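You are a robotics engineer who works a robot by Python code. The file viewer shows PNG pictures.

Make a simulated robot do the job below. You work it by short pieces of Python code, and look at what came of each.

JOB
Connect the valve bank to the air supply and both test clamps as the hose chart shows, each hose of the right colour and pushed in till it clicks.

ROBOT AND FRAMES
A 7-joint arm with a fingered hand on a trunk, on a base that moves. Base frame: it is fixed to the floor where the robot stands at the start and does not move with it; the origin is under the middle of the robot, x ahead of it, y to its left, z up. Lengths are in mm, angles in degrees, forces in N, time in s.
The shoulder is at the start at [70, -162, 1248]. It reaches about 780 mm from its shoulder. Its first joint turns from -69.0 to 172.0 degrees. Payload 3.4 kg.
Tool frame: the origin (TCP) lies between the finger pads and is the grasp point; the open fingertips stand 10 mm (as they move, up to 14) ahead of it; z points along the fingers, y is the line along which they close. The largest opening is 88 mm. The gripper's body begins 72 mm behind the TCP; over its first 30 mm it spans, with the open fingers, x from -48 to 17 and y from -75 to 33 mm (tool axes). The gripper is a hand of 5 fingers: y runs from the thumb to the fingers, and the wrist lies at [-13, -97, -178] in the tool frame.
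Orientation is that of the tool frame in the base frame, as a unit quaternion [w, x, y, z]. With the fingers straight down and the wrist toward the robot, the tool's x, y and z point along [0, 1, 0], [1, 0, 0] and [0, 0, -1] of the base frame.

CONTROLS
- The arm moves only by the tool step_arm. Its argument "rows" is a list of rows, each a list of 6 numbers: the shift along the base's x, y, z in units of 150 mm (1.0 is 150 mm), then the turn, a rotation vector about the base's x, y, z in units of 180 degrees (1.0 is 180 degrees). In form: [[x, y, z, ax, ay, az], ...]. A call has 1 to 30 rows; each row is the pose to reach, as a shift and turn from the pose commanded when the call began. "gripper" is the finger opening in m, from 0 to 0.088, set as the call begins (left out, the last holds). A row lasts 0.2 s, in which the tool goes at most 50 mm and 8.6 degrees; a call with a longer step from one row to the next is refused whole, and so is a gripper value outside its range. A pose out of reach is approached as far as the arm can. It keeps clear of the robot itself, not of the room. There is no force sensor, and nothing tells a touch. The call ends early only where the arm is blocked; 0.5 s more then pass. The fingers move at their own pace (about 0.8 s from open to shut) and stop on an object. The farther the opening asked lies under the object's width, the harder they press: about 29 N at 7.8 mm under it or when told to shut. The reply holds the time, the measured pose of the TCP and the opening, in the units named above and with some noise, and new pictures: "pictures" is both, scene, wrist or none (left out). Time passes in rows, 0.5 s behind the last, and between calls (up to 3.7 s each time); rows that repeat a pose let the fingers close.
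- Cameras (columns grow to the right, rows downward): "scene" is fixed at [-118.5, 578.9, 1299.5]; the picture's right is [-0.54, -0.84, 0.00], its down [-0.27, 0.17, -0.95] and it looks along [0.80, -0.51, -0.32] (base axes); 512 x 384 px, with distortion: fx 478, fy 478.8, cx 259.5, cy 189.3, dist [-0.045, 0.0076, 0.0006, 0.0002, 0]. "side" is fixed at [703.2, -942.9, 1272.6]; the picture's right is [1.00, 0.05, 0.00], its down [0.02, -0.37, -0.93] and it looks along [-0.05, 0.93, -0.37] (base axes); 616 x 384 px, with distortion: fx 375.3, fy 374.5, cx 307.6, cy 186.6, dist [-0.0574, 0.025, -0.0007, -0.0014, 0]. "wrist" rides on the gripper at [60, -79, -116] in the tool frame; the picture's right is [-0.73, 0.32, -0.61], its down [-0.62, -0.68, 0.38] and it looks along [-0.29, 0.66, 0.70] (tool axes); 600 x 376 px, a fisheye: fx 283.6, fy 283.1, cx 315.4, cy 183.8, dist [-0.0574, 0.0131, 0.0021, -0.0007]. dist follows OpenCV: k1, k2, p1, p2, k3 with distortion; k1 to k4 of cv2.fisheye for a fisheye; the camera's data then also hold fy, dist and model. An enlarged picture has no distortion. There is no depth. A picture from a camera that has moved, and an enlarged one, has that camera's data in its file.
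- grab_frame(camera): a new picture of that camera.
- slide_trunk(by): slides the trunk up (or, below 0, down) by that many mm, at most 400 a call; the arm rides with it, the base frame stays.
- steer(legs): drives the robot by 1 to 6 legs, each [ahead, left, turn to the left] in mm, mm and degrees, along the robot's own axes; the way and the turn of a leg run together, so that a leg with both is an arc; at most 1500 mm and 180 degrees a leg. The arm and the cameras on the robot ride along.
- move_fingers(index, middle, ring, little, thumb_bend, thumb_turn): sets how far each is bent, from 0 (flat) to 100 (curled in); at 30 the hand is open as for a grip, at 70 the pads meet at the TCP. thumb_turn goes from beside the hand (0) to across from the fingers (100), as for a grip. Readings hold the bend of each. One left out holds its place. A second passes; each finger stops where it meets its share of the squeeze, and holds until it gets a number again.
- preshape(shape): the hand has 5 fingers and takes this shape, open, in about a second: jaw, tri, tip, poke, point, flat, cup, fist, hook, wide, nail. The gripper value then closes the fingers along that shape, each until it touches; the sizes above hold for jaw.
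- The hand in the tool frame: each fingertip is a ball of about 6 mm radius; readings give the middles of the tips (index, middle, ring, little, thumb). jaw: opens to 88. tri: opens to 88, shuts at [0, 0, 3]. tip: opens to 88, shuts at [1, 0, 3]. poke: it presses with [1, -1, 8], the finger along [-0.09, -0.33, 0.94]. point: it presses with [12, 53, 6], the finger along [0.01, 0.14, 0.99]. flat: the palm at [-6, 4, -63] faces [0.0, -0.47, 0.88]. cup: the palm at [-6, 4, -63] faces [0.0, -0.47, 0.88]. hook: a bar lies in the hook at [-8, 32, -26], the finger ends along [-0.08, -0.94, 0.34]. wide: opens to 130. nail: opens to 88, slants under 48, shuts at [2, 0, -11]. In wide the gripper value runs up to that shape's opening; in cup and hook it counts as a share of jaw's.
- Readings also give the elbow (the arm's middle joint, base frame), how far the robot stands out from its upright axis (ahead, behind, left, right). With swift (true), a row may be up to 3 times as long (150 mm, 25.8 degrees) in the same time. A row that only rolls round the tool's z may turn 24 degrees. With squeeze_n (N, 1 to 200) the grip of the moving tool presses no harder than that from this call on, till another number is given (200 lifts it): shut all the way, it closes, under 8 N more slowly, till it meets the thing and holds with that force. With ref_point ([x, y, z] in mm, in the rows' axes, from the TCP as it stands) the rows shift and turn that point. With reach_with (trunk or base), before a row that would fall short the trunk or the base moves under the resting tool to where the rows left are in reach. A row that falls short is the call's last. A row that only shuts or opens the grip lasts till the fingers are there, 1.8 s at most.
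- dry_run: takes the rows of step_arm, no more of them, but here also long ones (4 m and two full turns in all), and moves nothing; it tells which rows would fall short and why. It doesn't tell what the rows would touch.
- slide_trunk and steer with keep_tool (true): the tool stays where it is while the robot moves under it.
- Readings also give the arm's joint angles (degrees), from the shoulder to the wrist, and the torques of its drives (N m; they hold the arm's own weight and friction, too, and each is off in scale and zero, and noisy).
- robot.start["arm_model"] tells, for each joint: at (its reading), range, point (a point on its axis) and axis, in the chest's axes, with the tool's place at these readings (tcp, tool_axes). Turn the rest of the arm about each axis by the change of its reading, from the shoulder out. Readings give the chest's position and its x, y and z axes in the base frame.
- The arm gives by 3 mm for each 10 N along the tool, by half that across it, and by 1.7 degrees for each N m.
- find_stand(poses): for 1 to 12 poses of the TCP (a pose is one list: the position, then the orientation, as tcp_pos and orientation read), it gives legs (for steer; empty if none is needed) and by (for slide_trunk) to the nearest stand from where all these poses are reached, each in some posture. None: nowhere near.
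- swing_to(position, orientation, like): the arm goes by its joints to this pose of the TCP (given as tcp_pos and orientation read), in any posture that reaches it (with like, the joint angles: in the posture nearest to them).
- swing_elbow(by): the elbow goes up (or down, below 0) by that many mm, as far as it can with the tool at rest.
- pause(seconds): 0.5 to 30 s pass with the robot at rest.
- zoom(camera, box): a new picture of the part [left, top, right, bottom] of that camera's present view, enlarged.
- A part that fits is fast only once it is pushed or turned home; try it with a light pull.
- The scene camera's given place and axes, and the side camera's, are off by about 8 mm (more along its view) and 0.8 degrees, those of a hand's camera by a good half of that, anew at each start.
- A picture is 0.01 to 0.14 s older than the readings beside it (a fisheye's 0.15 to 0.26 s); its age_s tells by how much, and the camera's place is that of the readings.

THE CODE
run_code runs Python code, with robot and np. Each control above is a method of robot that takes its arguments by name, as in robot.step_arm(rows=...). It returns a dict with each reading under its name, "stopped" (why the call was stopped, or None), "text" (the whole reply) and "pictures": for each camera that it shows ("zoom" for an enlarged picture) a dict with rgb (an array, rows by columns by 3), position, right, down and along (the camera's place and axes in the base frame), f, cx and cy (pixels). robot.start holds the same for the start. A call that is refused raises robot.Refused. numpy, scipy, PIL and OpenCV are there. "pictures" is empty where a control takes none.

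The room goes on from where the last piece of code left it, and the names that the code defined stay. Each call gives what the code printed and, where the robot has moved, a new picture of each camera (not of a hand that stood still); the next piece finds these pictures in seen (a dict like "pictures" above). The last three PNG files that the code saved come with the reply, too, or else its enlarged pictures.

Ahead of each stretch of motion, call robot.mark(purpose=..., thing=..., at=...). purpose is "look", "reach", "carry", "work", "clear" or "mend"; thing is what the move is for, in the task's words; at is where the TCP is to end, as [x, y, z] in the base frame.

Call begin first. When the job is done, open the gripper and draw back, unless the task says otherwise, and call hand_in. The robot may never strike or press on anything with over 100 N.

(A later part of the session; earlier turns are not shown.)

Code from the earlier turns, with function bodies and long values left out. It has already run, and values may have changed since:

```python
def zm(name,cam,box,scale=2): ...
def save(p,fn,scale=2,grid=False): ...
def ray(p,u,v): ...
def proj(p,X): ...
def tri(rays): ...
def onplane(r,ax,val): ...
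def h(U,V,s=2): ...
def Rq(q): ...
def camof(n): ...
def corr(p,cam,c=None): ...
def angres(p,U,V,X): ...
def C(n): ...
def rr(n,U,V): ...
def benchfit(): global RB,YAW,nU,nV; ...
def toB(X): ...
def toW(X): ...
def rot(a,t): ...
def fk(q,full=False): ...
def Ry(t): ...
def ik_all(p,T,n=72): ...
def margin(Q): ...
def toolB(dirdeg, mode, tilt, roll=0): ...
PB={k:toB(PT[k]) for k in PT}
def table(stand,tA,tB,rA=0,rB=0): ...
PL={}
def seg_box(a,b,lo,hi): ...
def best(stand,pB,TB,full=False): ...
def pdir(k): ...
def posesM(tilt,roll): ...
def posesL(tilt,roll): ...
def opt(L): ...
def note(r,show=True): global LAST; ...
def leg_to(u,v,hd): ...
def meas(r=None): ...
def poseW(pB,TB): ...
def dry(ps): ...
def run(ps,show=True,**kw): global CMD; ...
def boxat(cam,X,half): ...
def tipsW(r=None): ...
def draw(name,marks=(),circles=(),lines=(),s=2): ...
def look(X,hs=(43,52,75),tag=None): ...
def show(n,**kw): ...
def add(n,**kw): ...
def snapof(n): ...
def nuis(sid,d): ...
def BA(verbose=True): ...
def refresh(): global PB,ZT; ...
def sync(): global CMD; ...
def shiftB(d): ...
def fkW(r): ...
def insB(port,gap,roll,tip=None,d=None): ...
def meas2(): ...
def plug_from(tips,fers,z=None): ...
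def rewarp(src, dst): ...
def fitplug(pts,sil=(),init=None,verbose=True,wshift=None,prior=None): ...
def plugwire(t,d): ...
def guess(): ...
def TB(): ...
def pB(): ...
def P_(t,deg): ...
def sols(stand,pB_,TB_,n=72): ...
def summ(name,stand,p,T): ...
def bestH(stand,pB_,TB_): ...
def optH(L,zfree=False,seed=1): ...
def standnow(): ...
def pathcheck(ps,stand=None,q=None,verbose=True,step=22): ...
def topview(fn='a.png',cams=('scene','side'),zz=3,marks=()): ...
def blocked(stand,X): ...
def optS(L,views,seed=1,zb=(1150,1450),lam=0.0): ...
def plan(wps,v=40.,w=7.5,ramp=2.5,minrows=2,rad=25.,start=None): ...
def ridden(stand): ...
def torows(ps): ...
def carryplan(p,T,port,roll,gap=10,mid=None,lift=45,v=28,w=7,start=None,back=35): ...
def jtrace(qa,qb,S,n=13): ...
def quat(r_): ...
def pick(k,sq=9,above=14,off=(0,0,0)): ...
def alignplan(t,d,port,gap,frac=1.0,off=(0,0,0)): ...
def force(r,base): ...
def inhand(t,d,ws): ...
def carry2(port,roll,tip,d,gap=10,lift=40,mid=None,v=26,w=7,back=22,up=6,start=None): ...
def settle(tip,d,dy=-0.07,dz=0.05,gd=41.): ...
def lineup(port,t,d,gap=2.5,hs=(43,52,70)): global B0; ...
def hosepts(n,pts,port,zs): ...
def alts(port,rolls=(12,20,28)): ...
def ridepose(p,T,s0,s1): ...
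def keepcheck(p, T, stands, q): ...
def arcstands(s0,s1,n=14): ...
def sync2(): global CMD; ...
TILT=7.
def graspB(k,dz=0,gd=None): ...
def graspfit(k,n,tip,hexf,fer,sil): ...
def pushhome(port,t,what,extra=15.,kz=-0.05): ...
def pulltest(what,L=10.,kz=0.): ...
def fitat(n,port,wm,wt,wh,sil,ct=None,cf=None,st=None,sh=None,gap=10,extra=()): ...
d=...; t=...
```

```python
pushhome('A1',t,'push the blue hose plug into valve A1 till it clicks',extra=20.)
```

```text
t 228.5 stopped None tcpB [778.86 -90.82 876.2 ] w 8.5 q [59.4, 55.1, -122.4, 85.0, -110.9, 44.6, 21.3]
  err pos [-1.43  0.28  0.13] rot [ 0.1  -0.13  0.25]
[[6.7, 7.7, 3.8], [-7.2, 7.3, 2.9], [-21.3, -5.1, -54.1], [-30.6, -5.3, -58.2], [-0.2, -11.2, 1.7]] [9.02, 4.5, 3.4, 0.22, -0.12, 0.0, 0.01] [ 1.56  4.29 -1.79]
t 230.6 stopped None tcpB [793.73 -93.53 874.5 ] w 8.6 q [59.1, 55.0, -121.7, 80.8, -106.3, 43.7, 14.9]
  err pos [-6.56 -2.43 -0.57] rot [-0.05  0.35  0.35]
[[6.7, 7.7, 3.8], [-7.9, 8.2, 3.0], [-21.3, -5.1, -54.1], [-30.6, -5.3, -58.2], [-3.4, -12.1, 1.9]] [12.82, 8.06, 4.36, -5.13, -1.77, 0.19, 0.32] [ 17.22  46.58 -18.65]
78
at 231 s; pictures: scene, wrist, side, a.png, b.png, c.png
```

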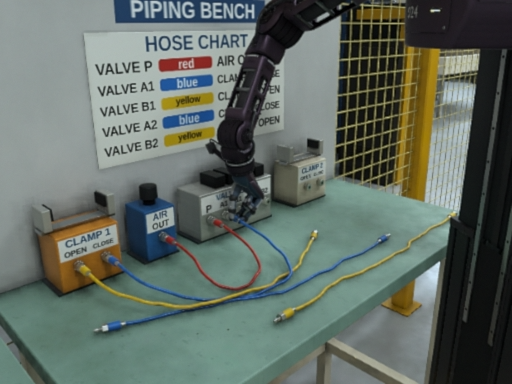

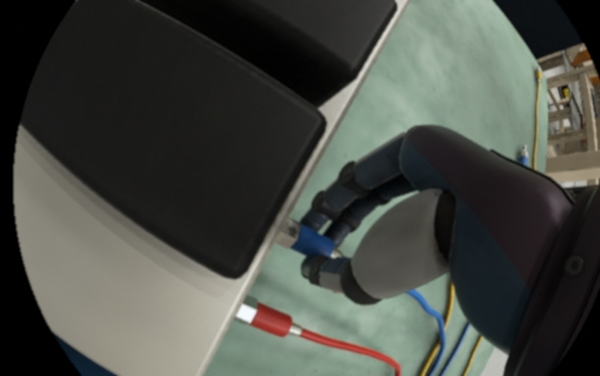

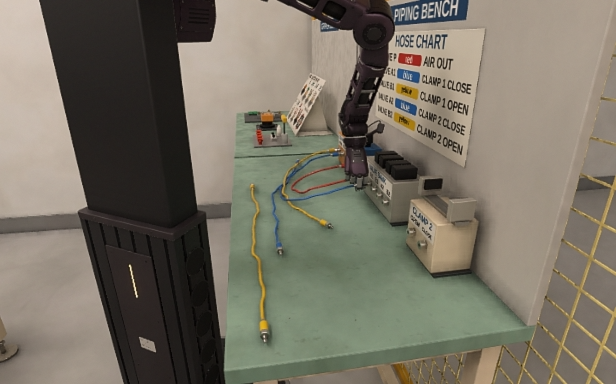

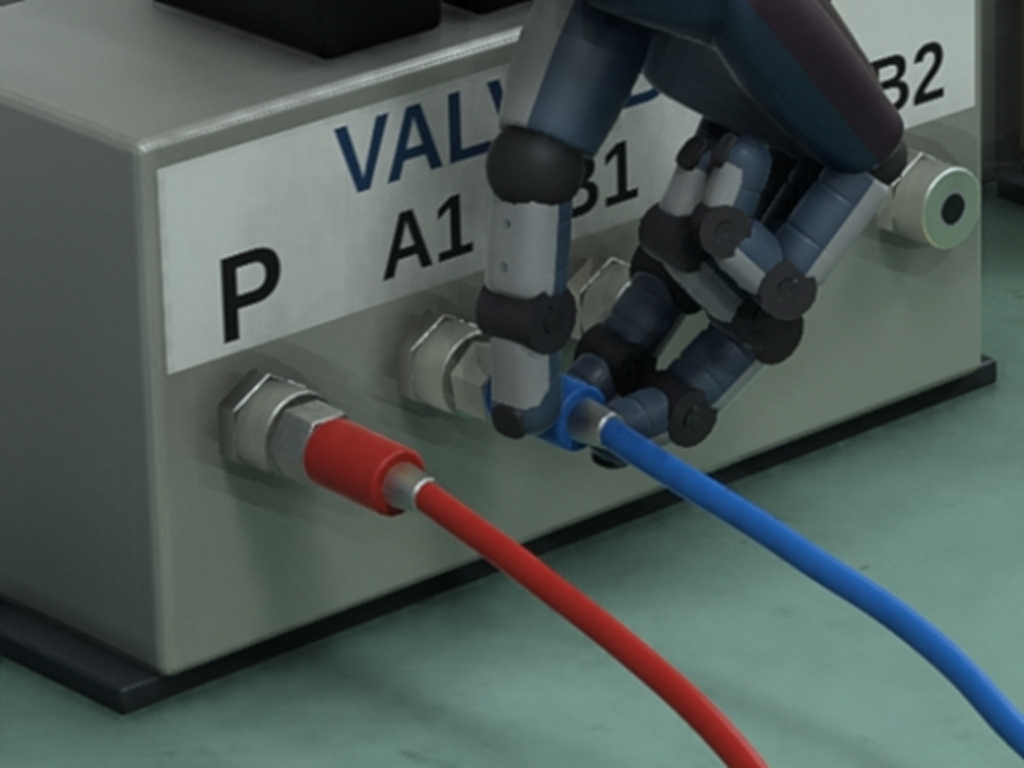

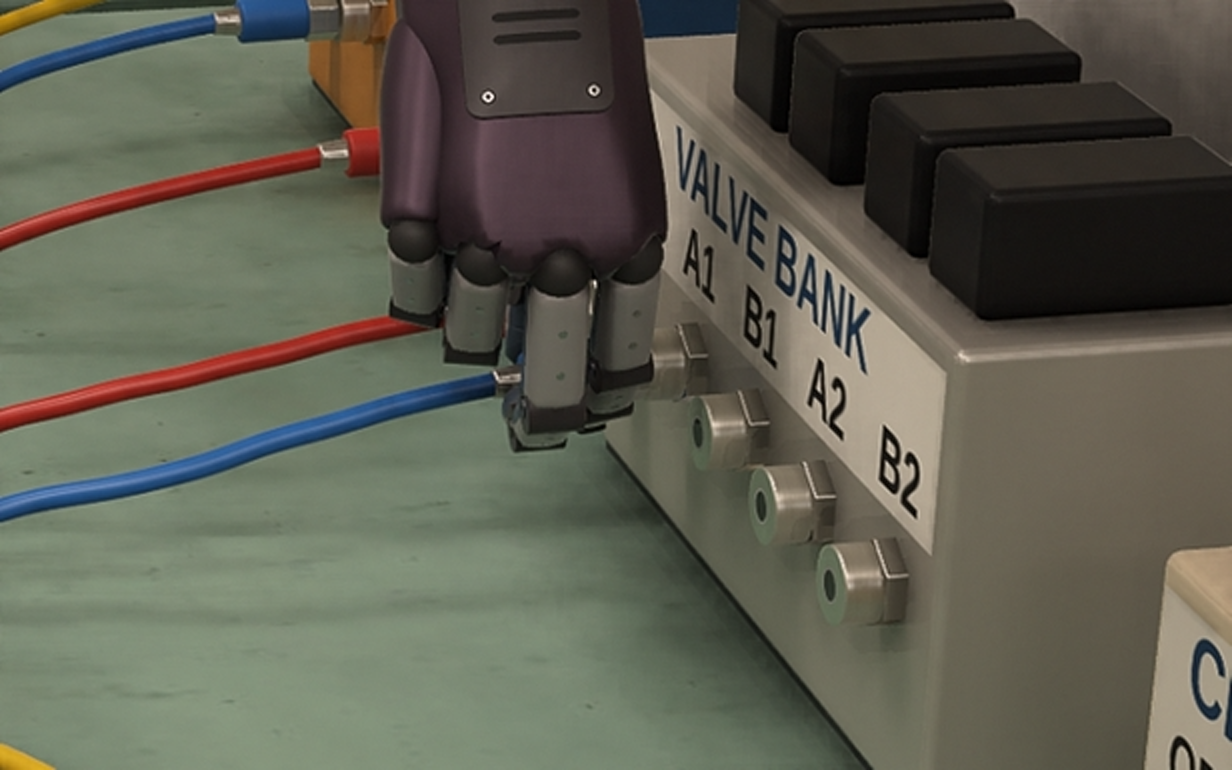

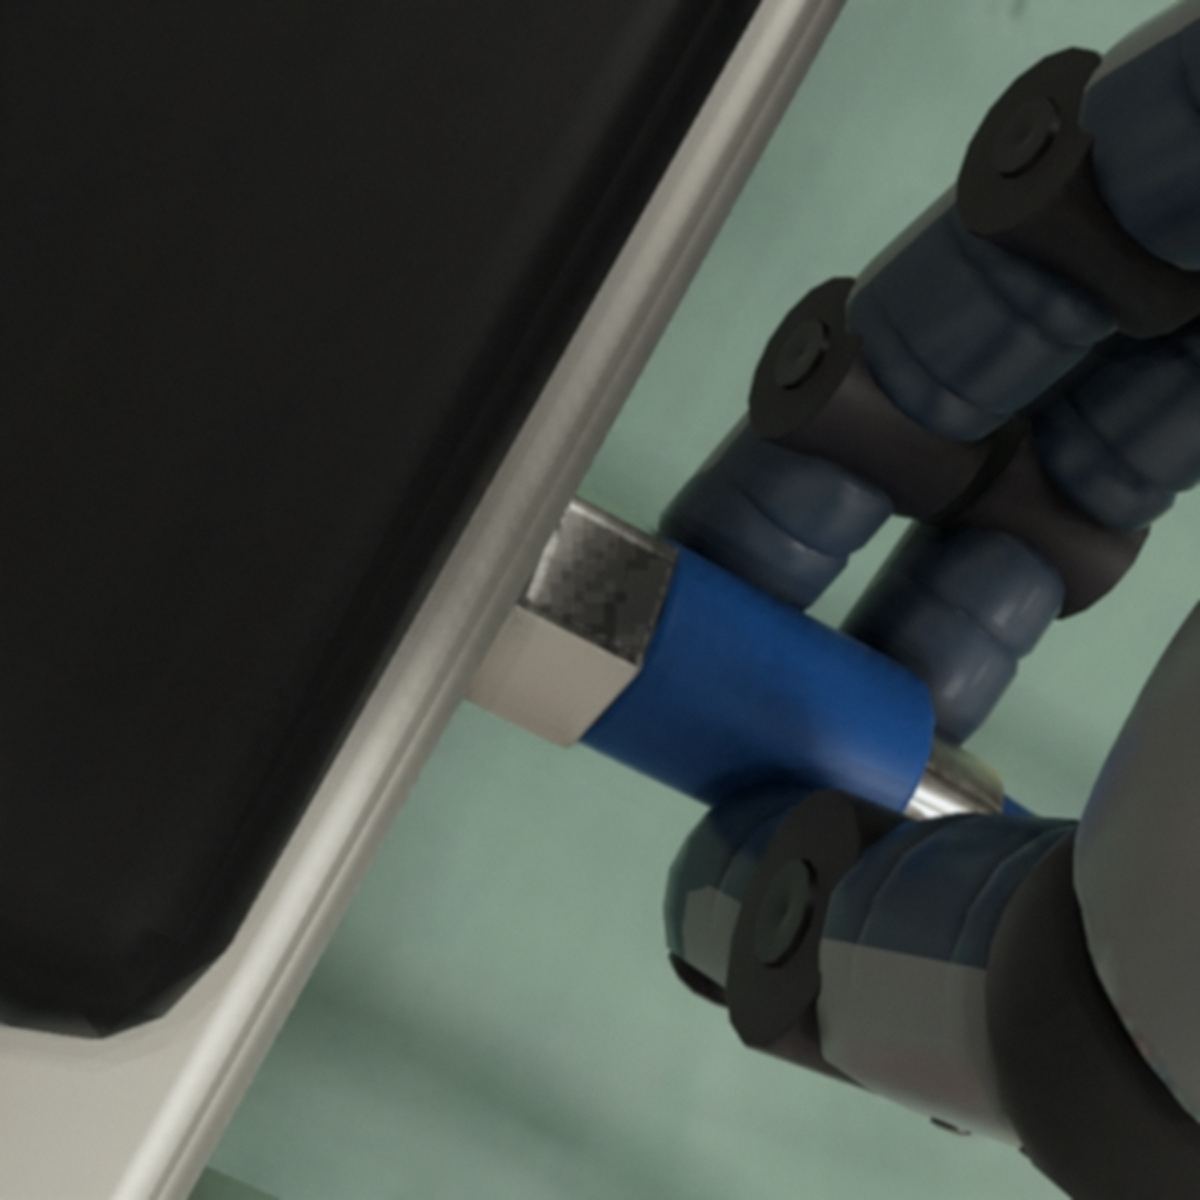

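```python
ex=np.array([1.,0,0])
def homewire(*ports): 
    L=[]
    for p_ in ports: L+=plugwire(PB[p_]+[14,0,0],ex)
    return L
def depth(n,port,cf=None,sf=None):
    for cam,uv in (('c',cf),('s',sf)):
        if uv is None: continue
        o,e=rr(f'{cam}{n}',*uv); o=toB(o); e=toB(e)
        A=np.stack([e,-ex],1); x=np.linalg.lstsq(A,PB[port]-o,rcond=None)[0]; print(cam,'depth',round(x[1]+52,1),'miss',np.round(o+x[0]*e-PB[port]-x[1]*ex,1))
show(78,lines=homewire('P','A1'))
depth(78,'A1',cf=(605,431),sf=(495,381)); depth(78,'P',cf=(424,495))
```

```text
c depth 13.4 miss [-0.   0.5 -0.8]
s depth 15.2 miss [ 0.  -0.6 -1.4]
c depth 14.2 miss [ 0.   0.6 -1. ]
at 231 s; pictures: a.png, b.png, c.png
```

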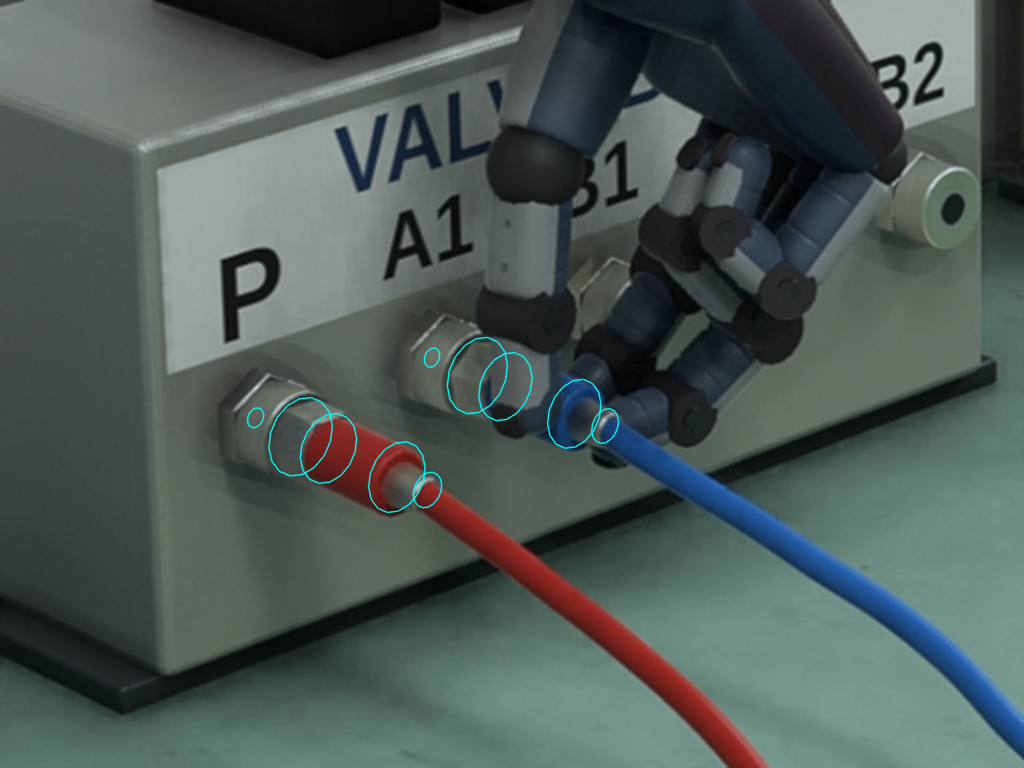

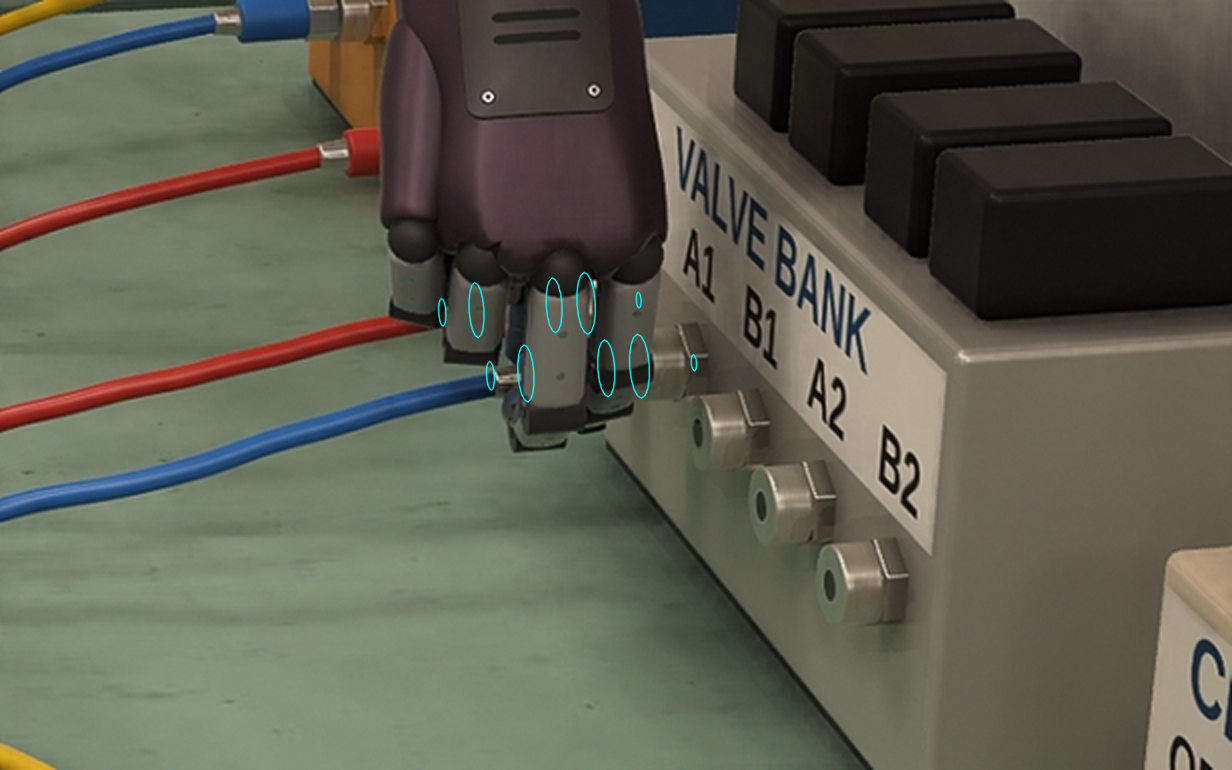

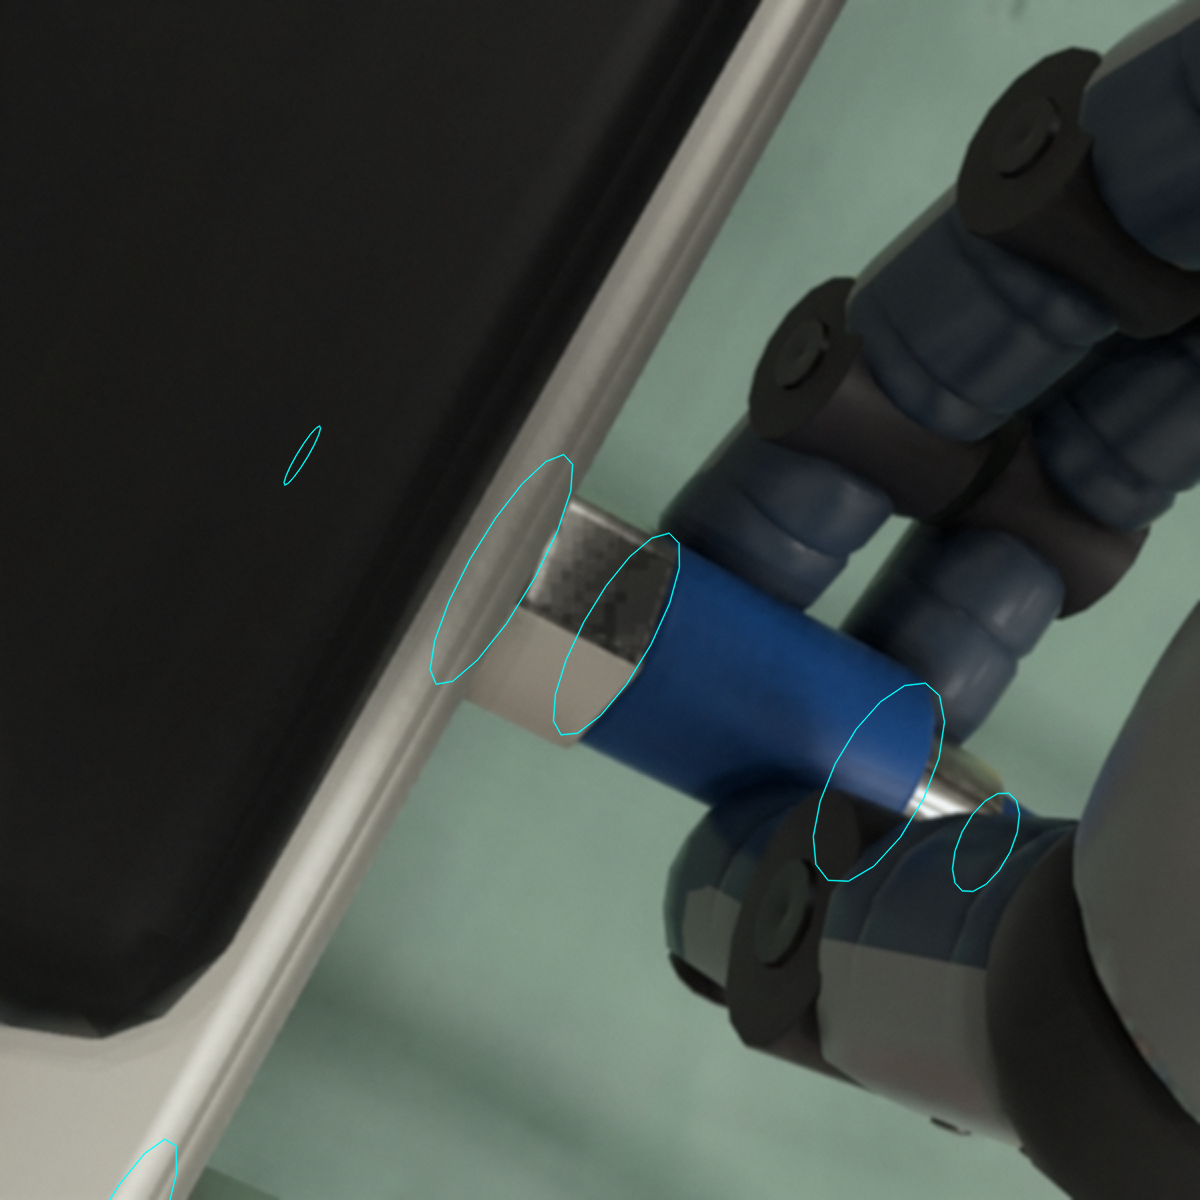

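```python
r=pulltest('the blue hose plug in valve A1',L=15.)
n=look(meas()[0]+toW(np.array([18,0,0.])),hs=(43,52,70)); show(n,lines=homewire('A1')); print(n)
```

```text
t 232.0 stopped None tcpB [788.62 -91.16 876.3 ] w 7.4 q [59.2, 55.2, -121.8, 83.6, -110.0, 44.5, 19.5]
  err pos [ 3.33 -0.06  1.23] rot [ 0.07 -0.33  0.09]
[[6.0, 7.3, 4.2], [-8.3, 6.7, 2.9], [-21.1, -4.0, -54.5], [-30.8, -5.2, -59.0], [1.8, -12.6, 1.3]] [6.29, 1.67, 2.74, 2.82, 0.67, -0.16, -0.11] [ -6.41 -16.91   6.5 ]
79
at 232 s; pictures: scene, wrist, side, a.png, b.png, c.png
```

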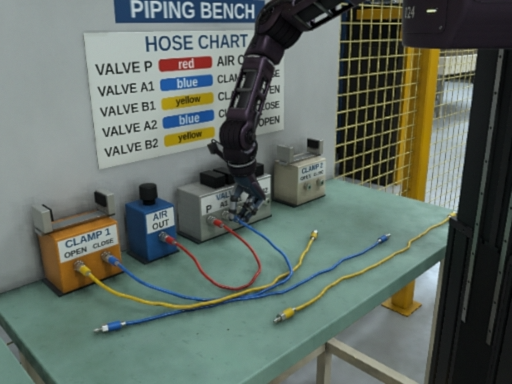

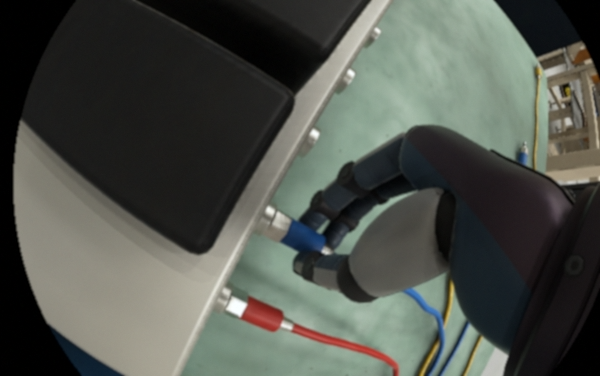

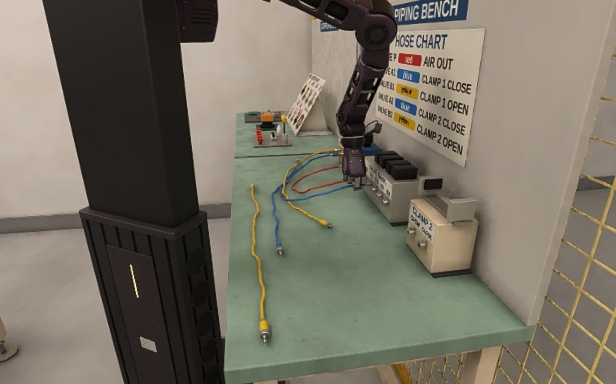

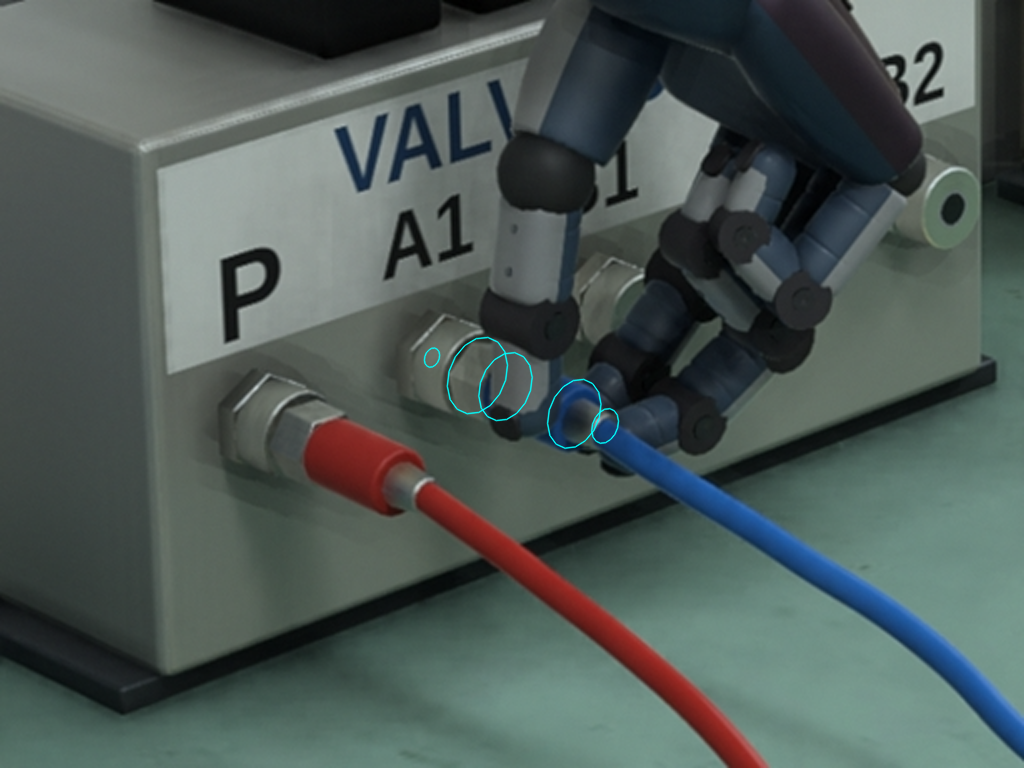

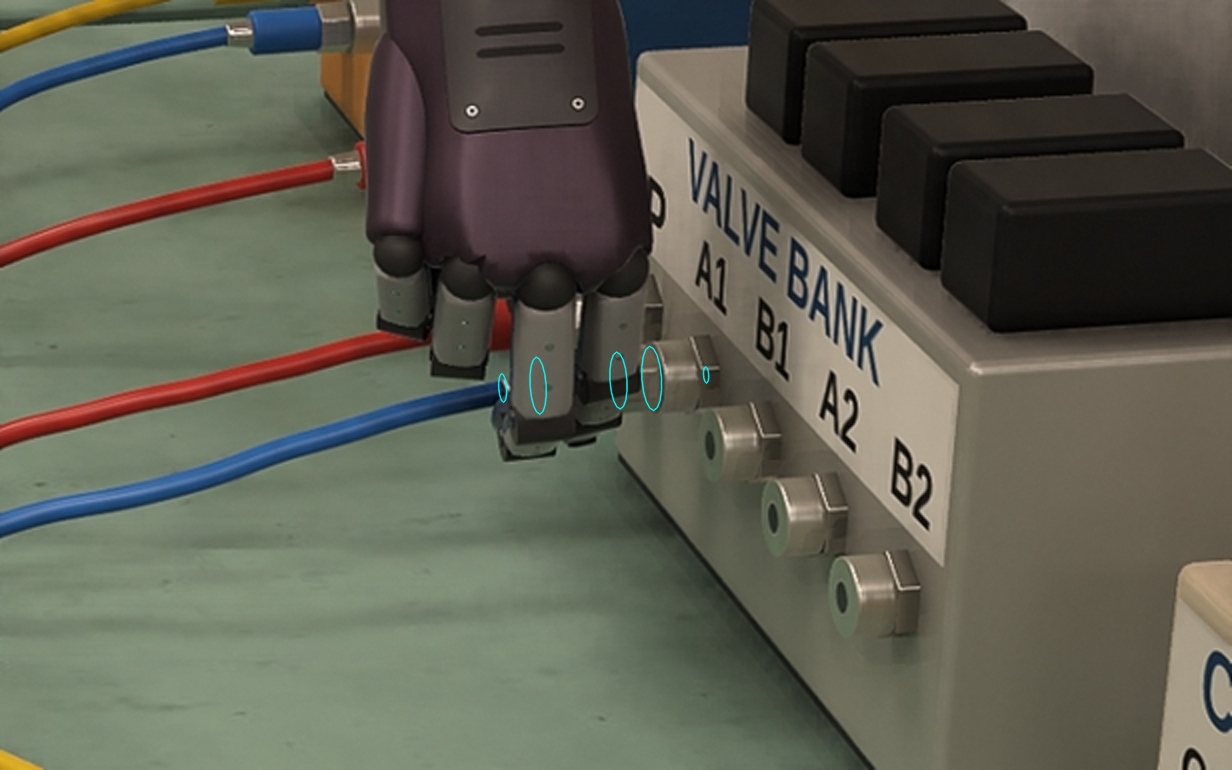

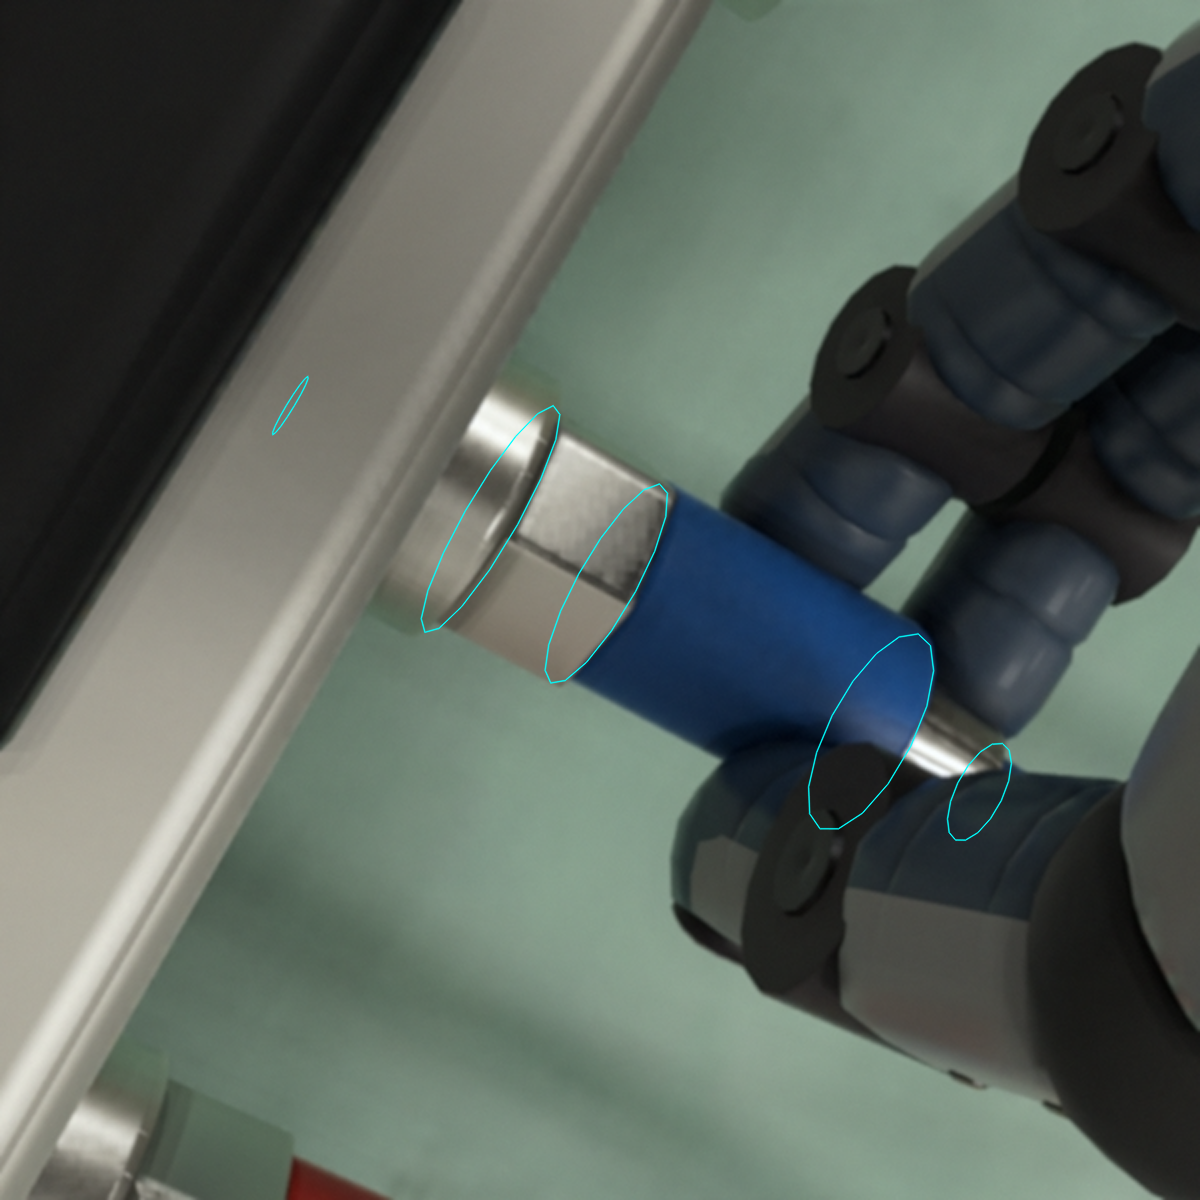

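```python
n=look(toW(np.array([665,-250,829.])),hs=(43,52,70)); show(n); print(n)
topview('c.png')
```

```text
80
at 232 s; pictures: a.png, b.png, c.png
```

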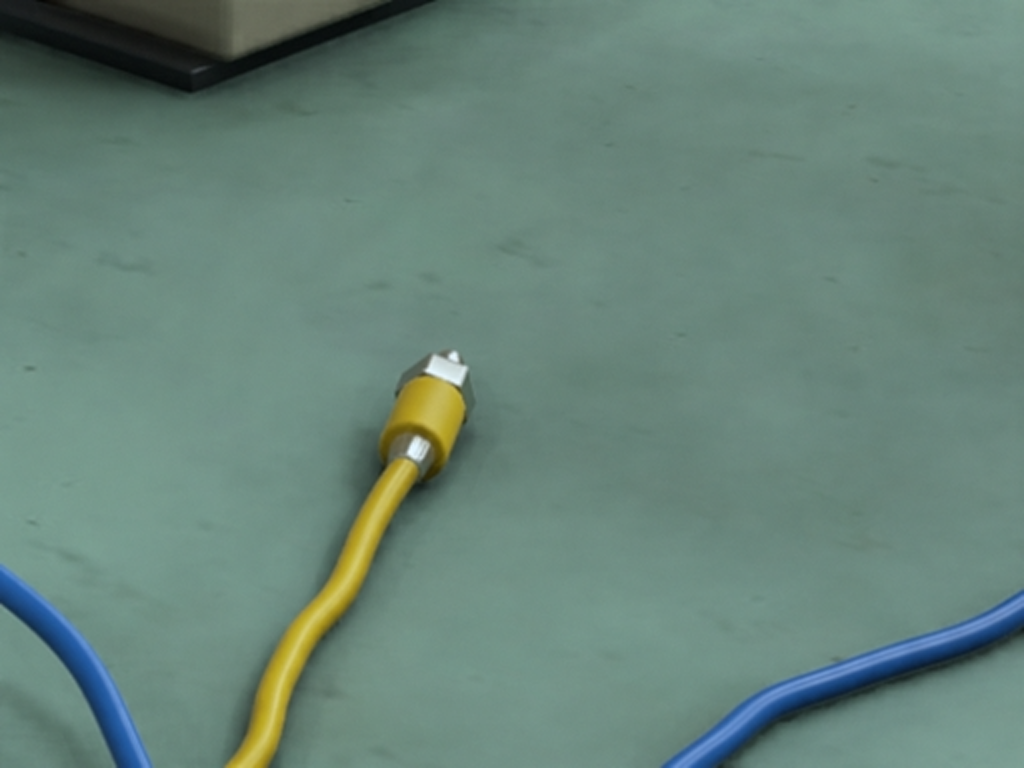

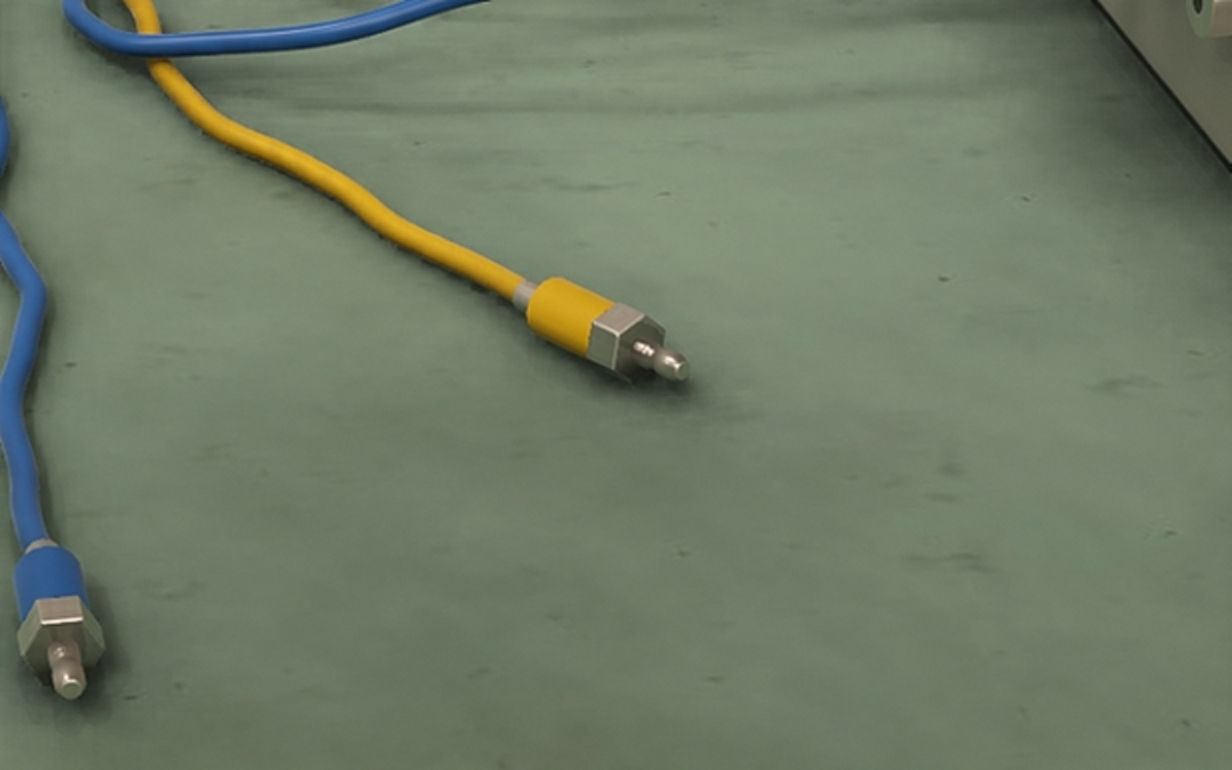

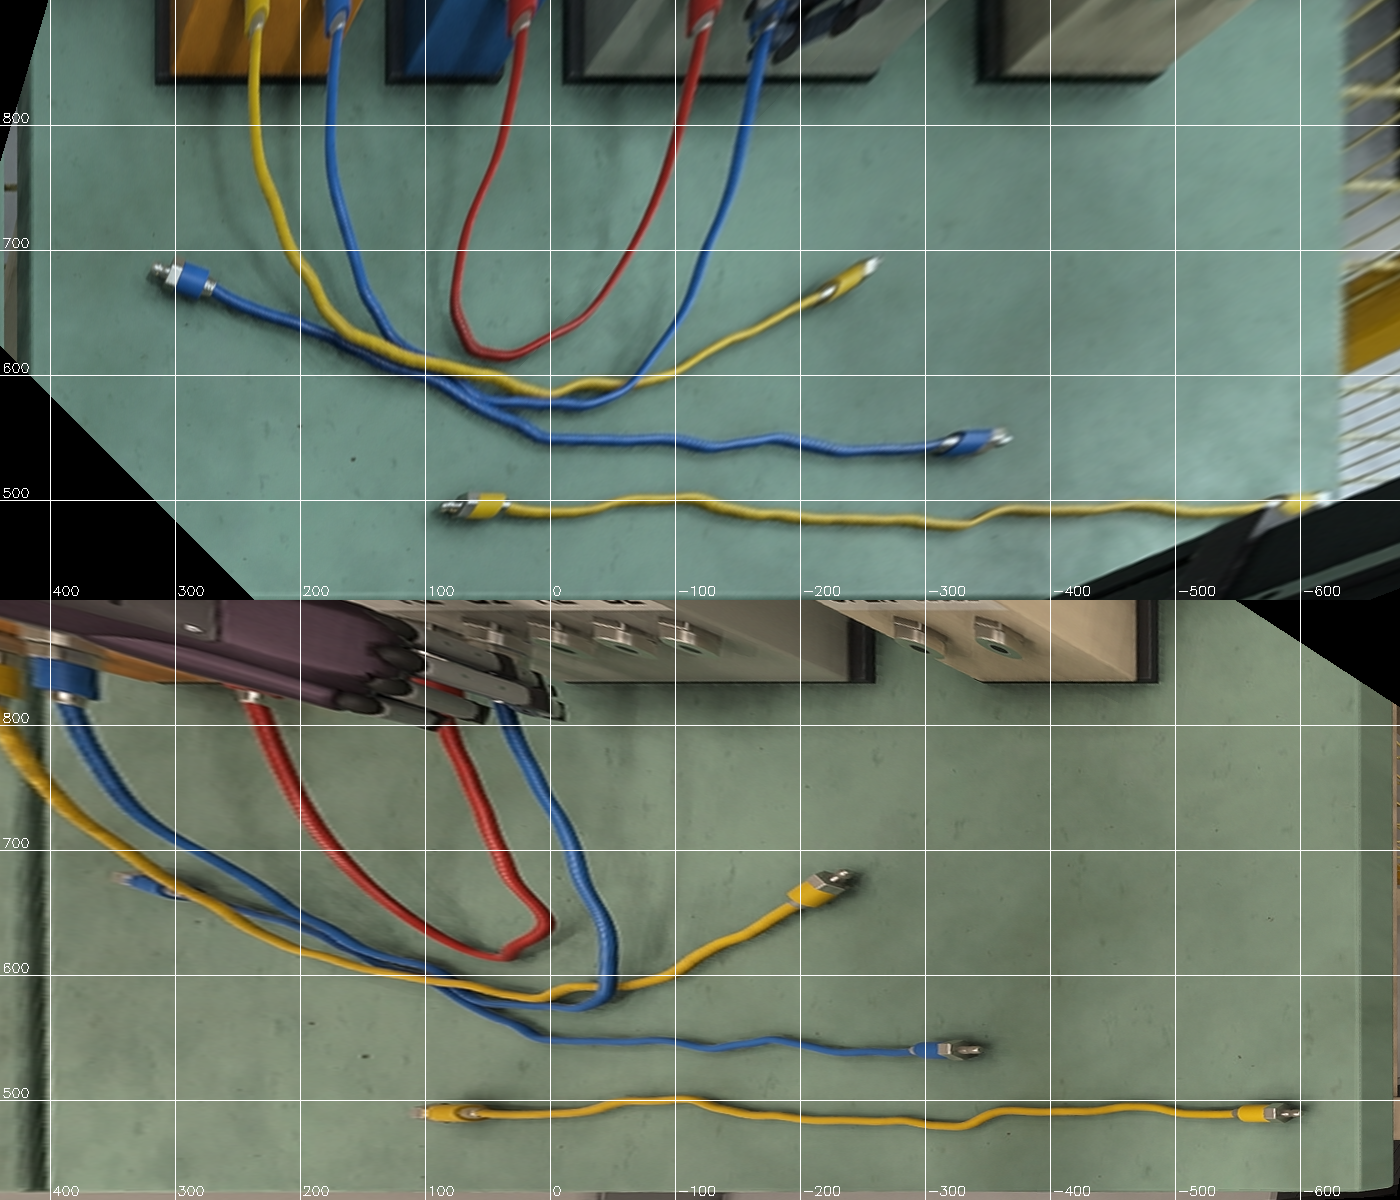

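```python
t,d,ws=fitplug([('c80',450,360,0),('c80',404,466,52),('s80',682,371,0),('s80',640,351,14),('s80',521,294,52)],
  sil=[('c80',390,415),('c80',458,432),('s80',585,290),('s80',560,345)],init=(np.array([680,-250,829.]),np.array([.47,-.88,0])))
PL['Y2R']=(t,d); show(80,lines=plugwire(t,d))
k='Y2R'
pg,Tg=graspB(k,gd=43.); pg=pg+[0.8,0,0]; print(pg,pdir(k))
p0,T0=pB(),TB()
pre=[shiftB([2,0,0])]
ap=plan([poseW(p0+[-6,-12,30],T0),poseW([725,-165,905],toolB(-32,'A',TILT,12)),poseW(pg+[0,0,34],Tg),poseW(pg,Tg)],v=28,w=7,start=list(pre[-1]),ramp=2.5)
ap+=ap[-1:]*2
mid=[([698,-178,886],toolB(-32,'A',TILT,13))]
cs,pI,TI=carry2('B1',26,np.array([40.5,-4.5,6.6]),np.array([.99,-.07,.1]),lift=36,mid=mid,back=22,up=6,v=22,start=(pg,Tg))
print(len(ap),len(cs),pI)
al=pre+ap+cs
dry(al[1::2][:30]); pathcheck(al,verbose=1);
for p,q in al: print(np.round(toB(p)),end=' ')
```

```text
tip [ 680.66 -250.09  829.57] yaw,pitch [-60.2    1.54] wshift [0. 0. 0.] sd [0.23 0.28 0.25 0.42 0.42] maxres 1.5
[ 659.23 -213.29  830.54] -60.200558107818644
15 17 [ 765.13 -136.52  877.79]
dry 16 every row is in reach
fingertips at the last pose, as now bent (base frame): [[784.0, 29.0, 871.0], [769.0, 28.0, 871.0], [755.0, 10.0, 927.0], [745.0, 8.0, 931.0], [776.0, 46.0, 882.0]]
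path margin 26.0
[787. -91. 875.] [786. -93. 880.] [ 782. -100.  895.] [ 768. -116.  904.] [ 755. -130.  905.] [ 743. -144.  905.] [ 731. -157.  903.] [ 717. -170.  898.] [ 703. -181.  891.] [ 688. -192.  882.] [ 673. -203.  872.] [ 660. -213.  853.] [ 659. -213.  836.] [ 659. -213.  831.] [ 659. -213.  831.] [ 659. -213.  831.] [ 659. -213.  835.] [ 659. -213.  843.] [ 659. -213.  848.] [ 661. -211.  862.] [ 669. -204.  871.] [ 678. -197.  876.] [ 686. -189.  880.] [ 695. -181.  882.] [ 703. -173.  884.] [ 713. -165.  885.] [ 722. -156.  885.] [ 732. -147.  884.] [ 745. -139.  883.] [ 760. -137.  879.] [ 765. -137.  878.] [ 765. -137.  878.] [ 765. -137.  878.]
at 232 s; pictures: scene, wrist, side, a.png, b.png, c.png
```

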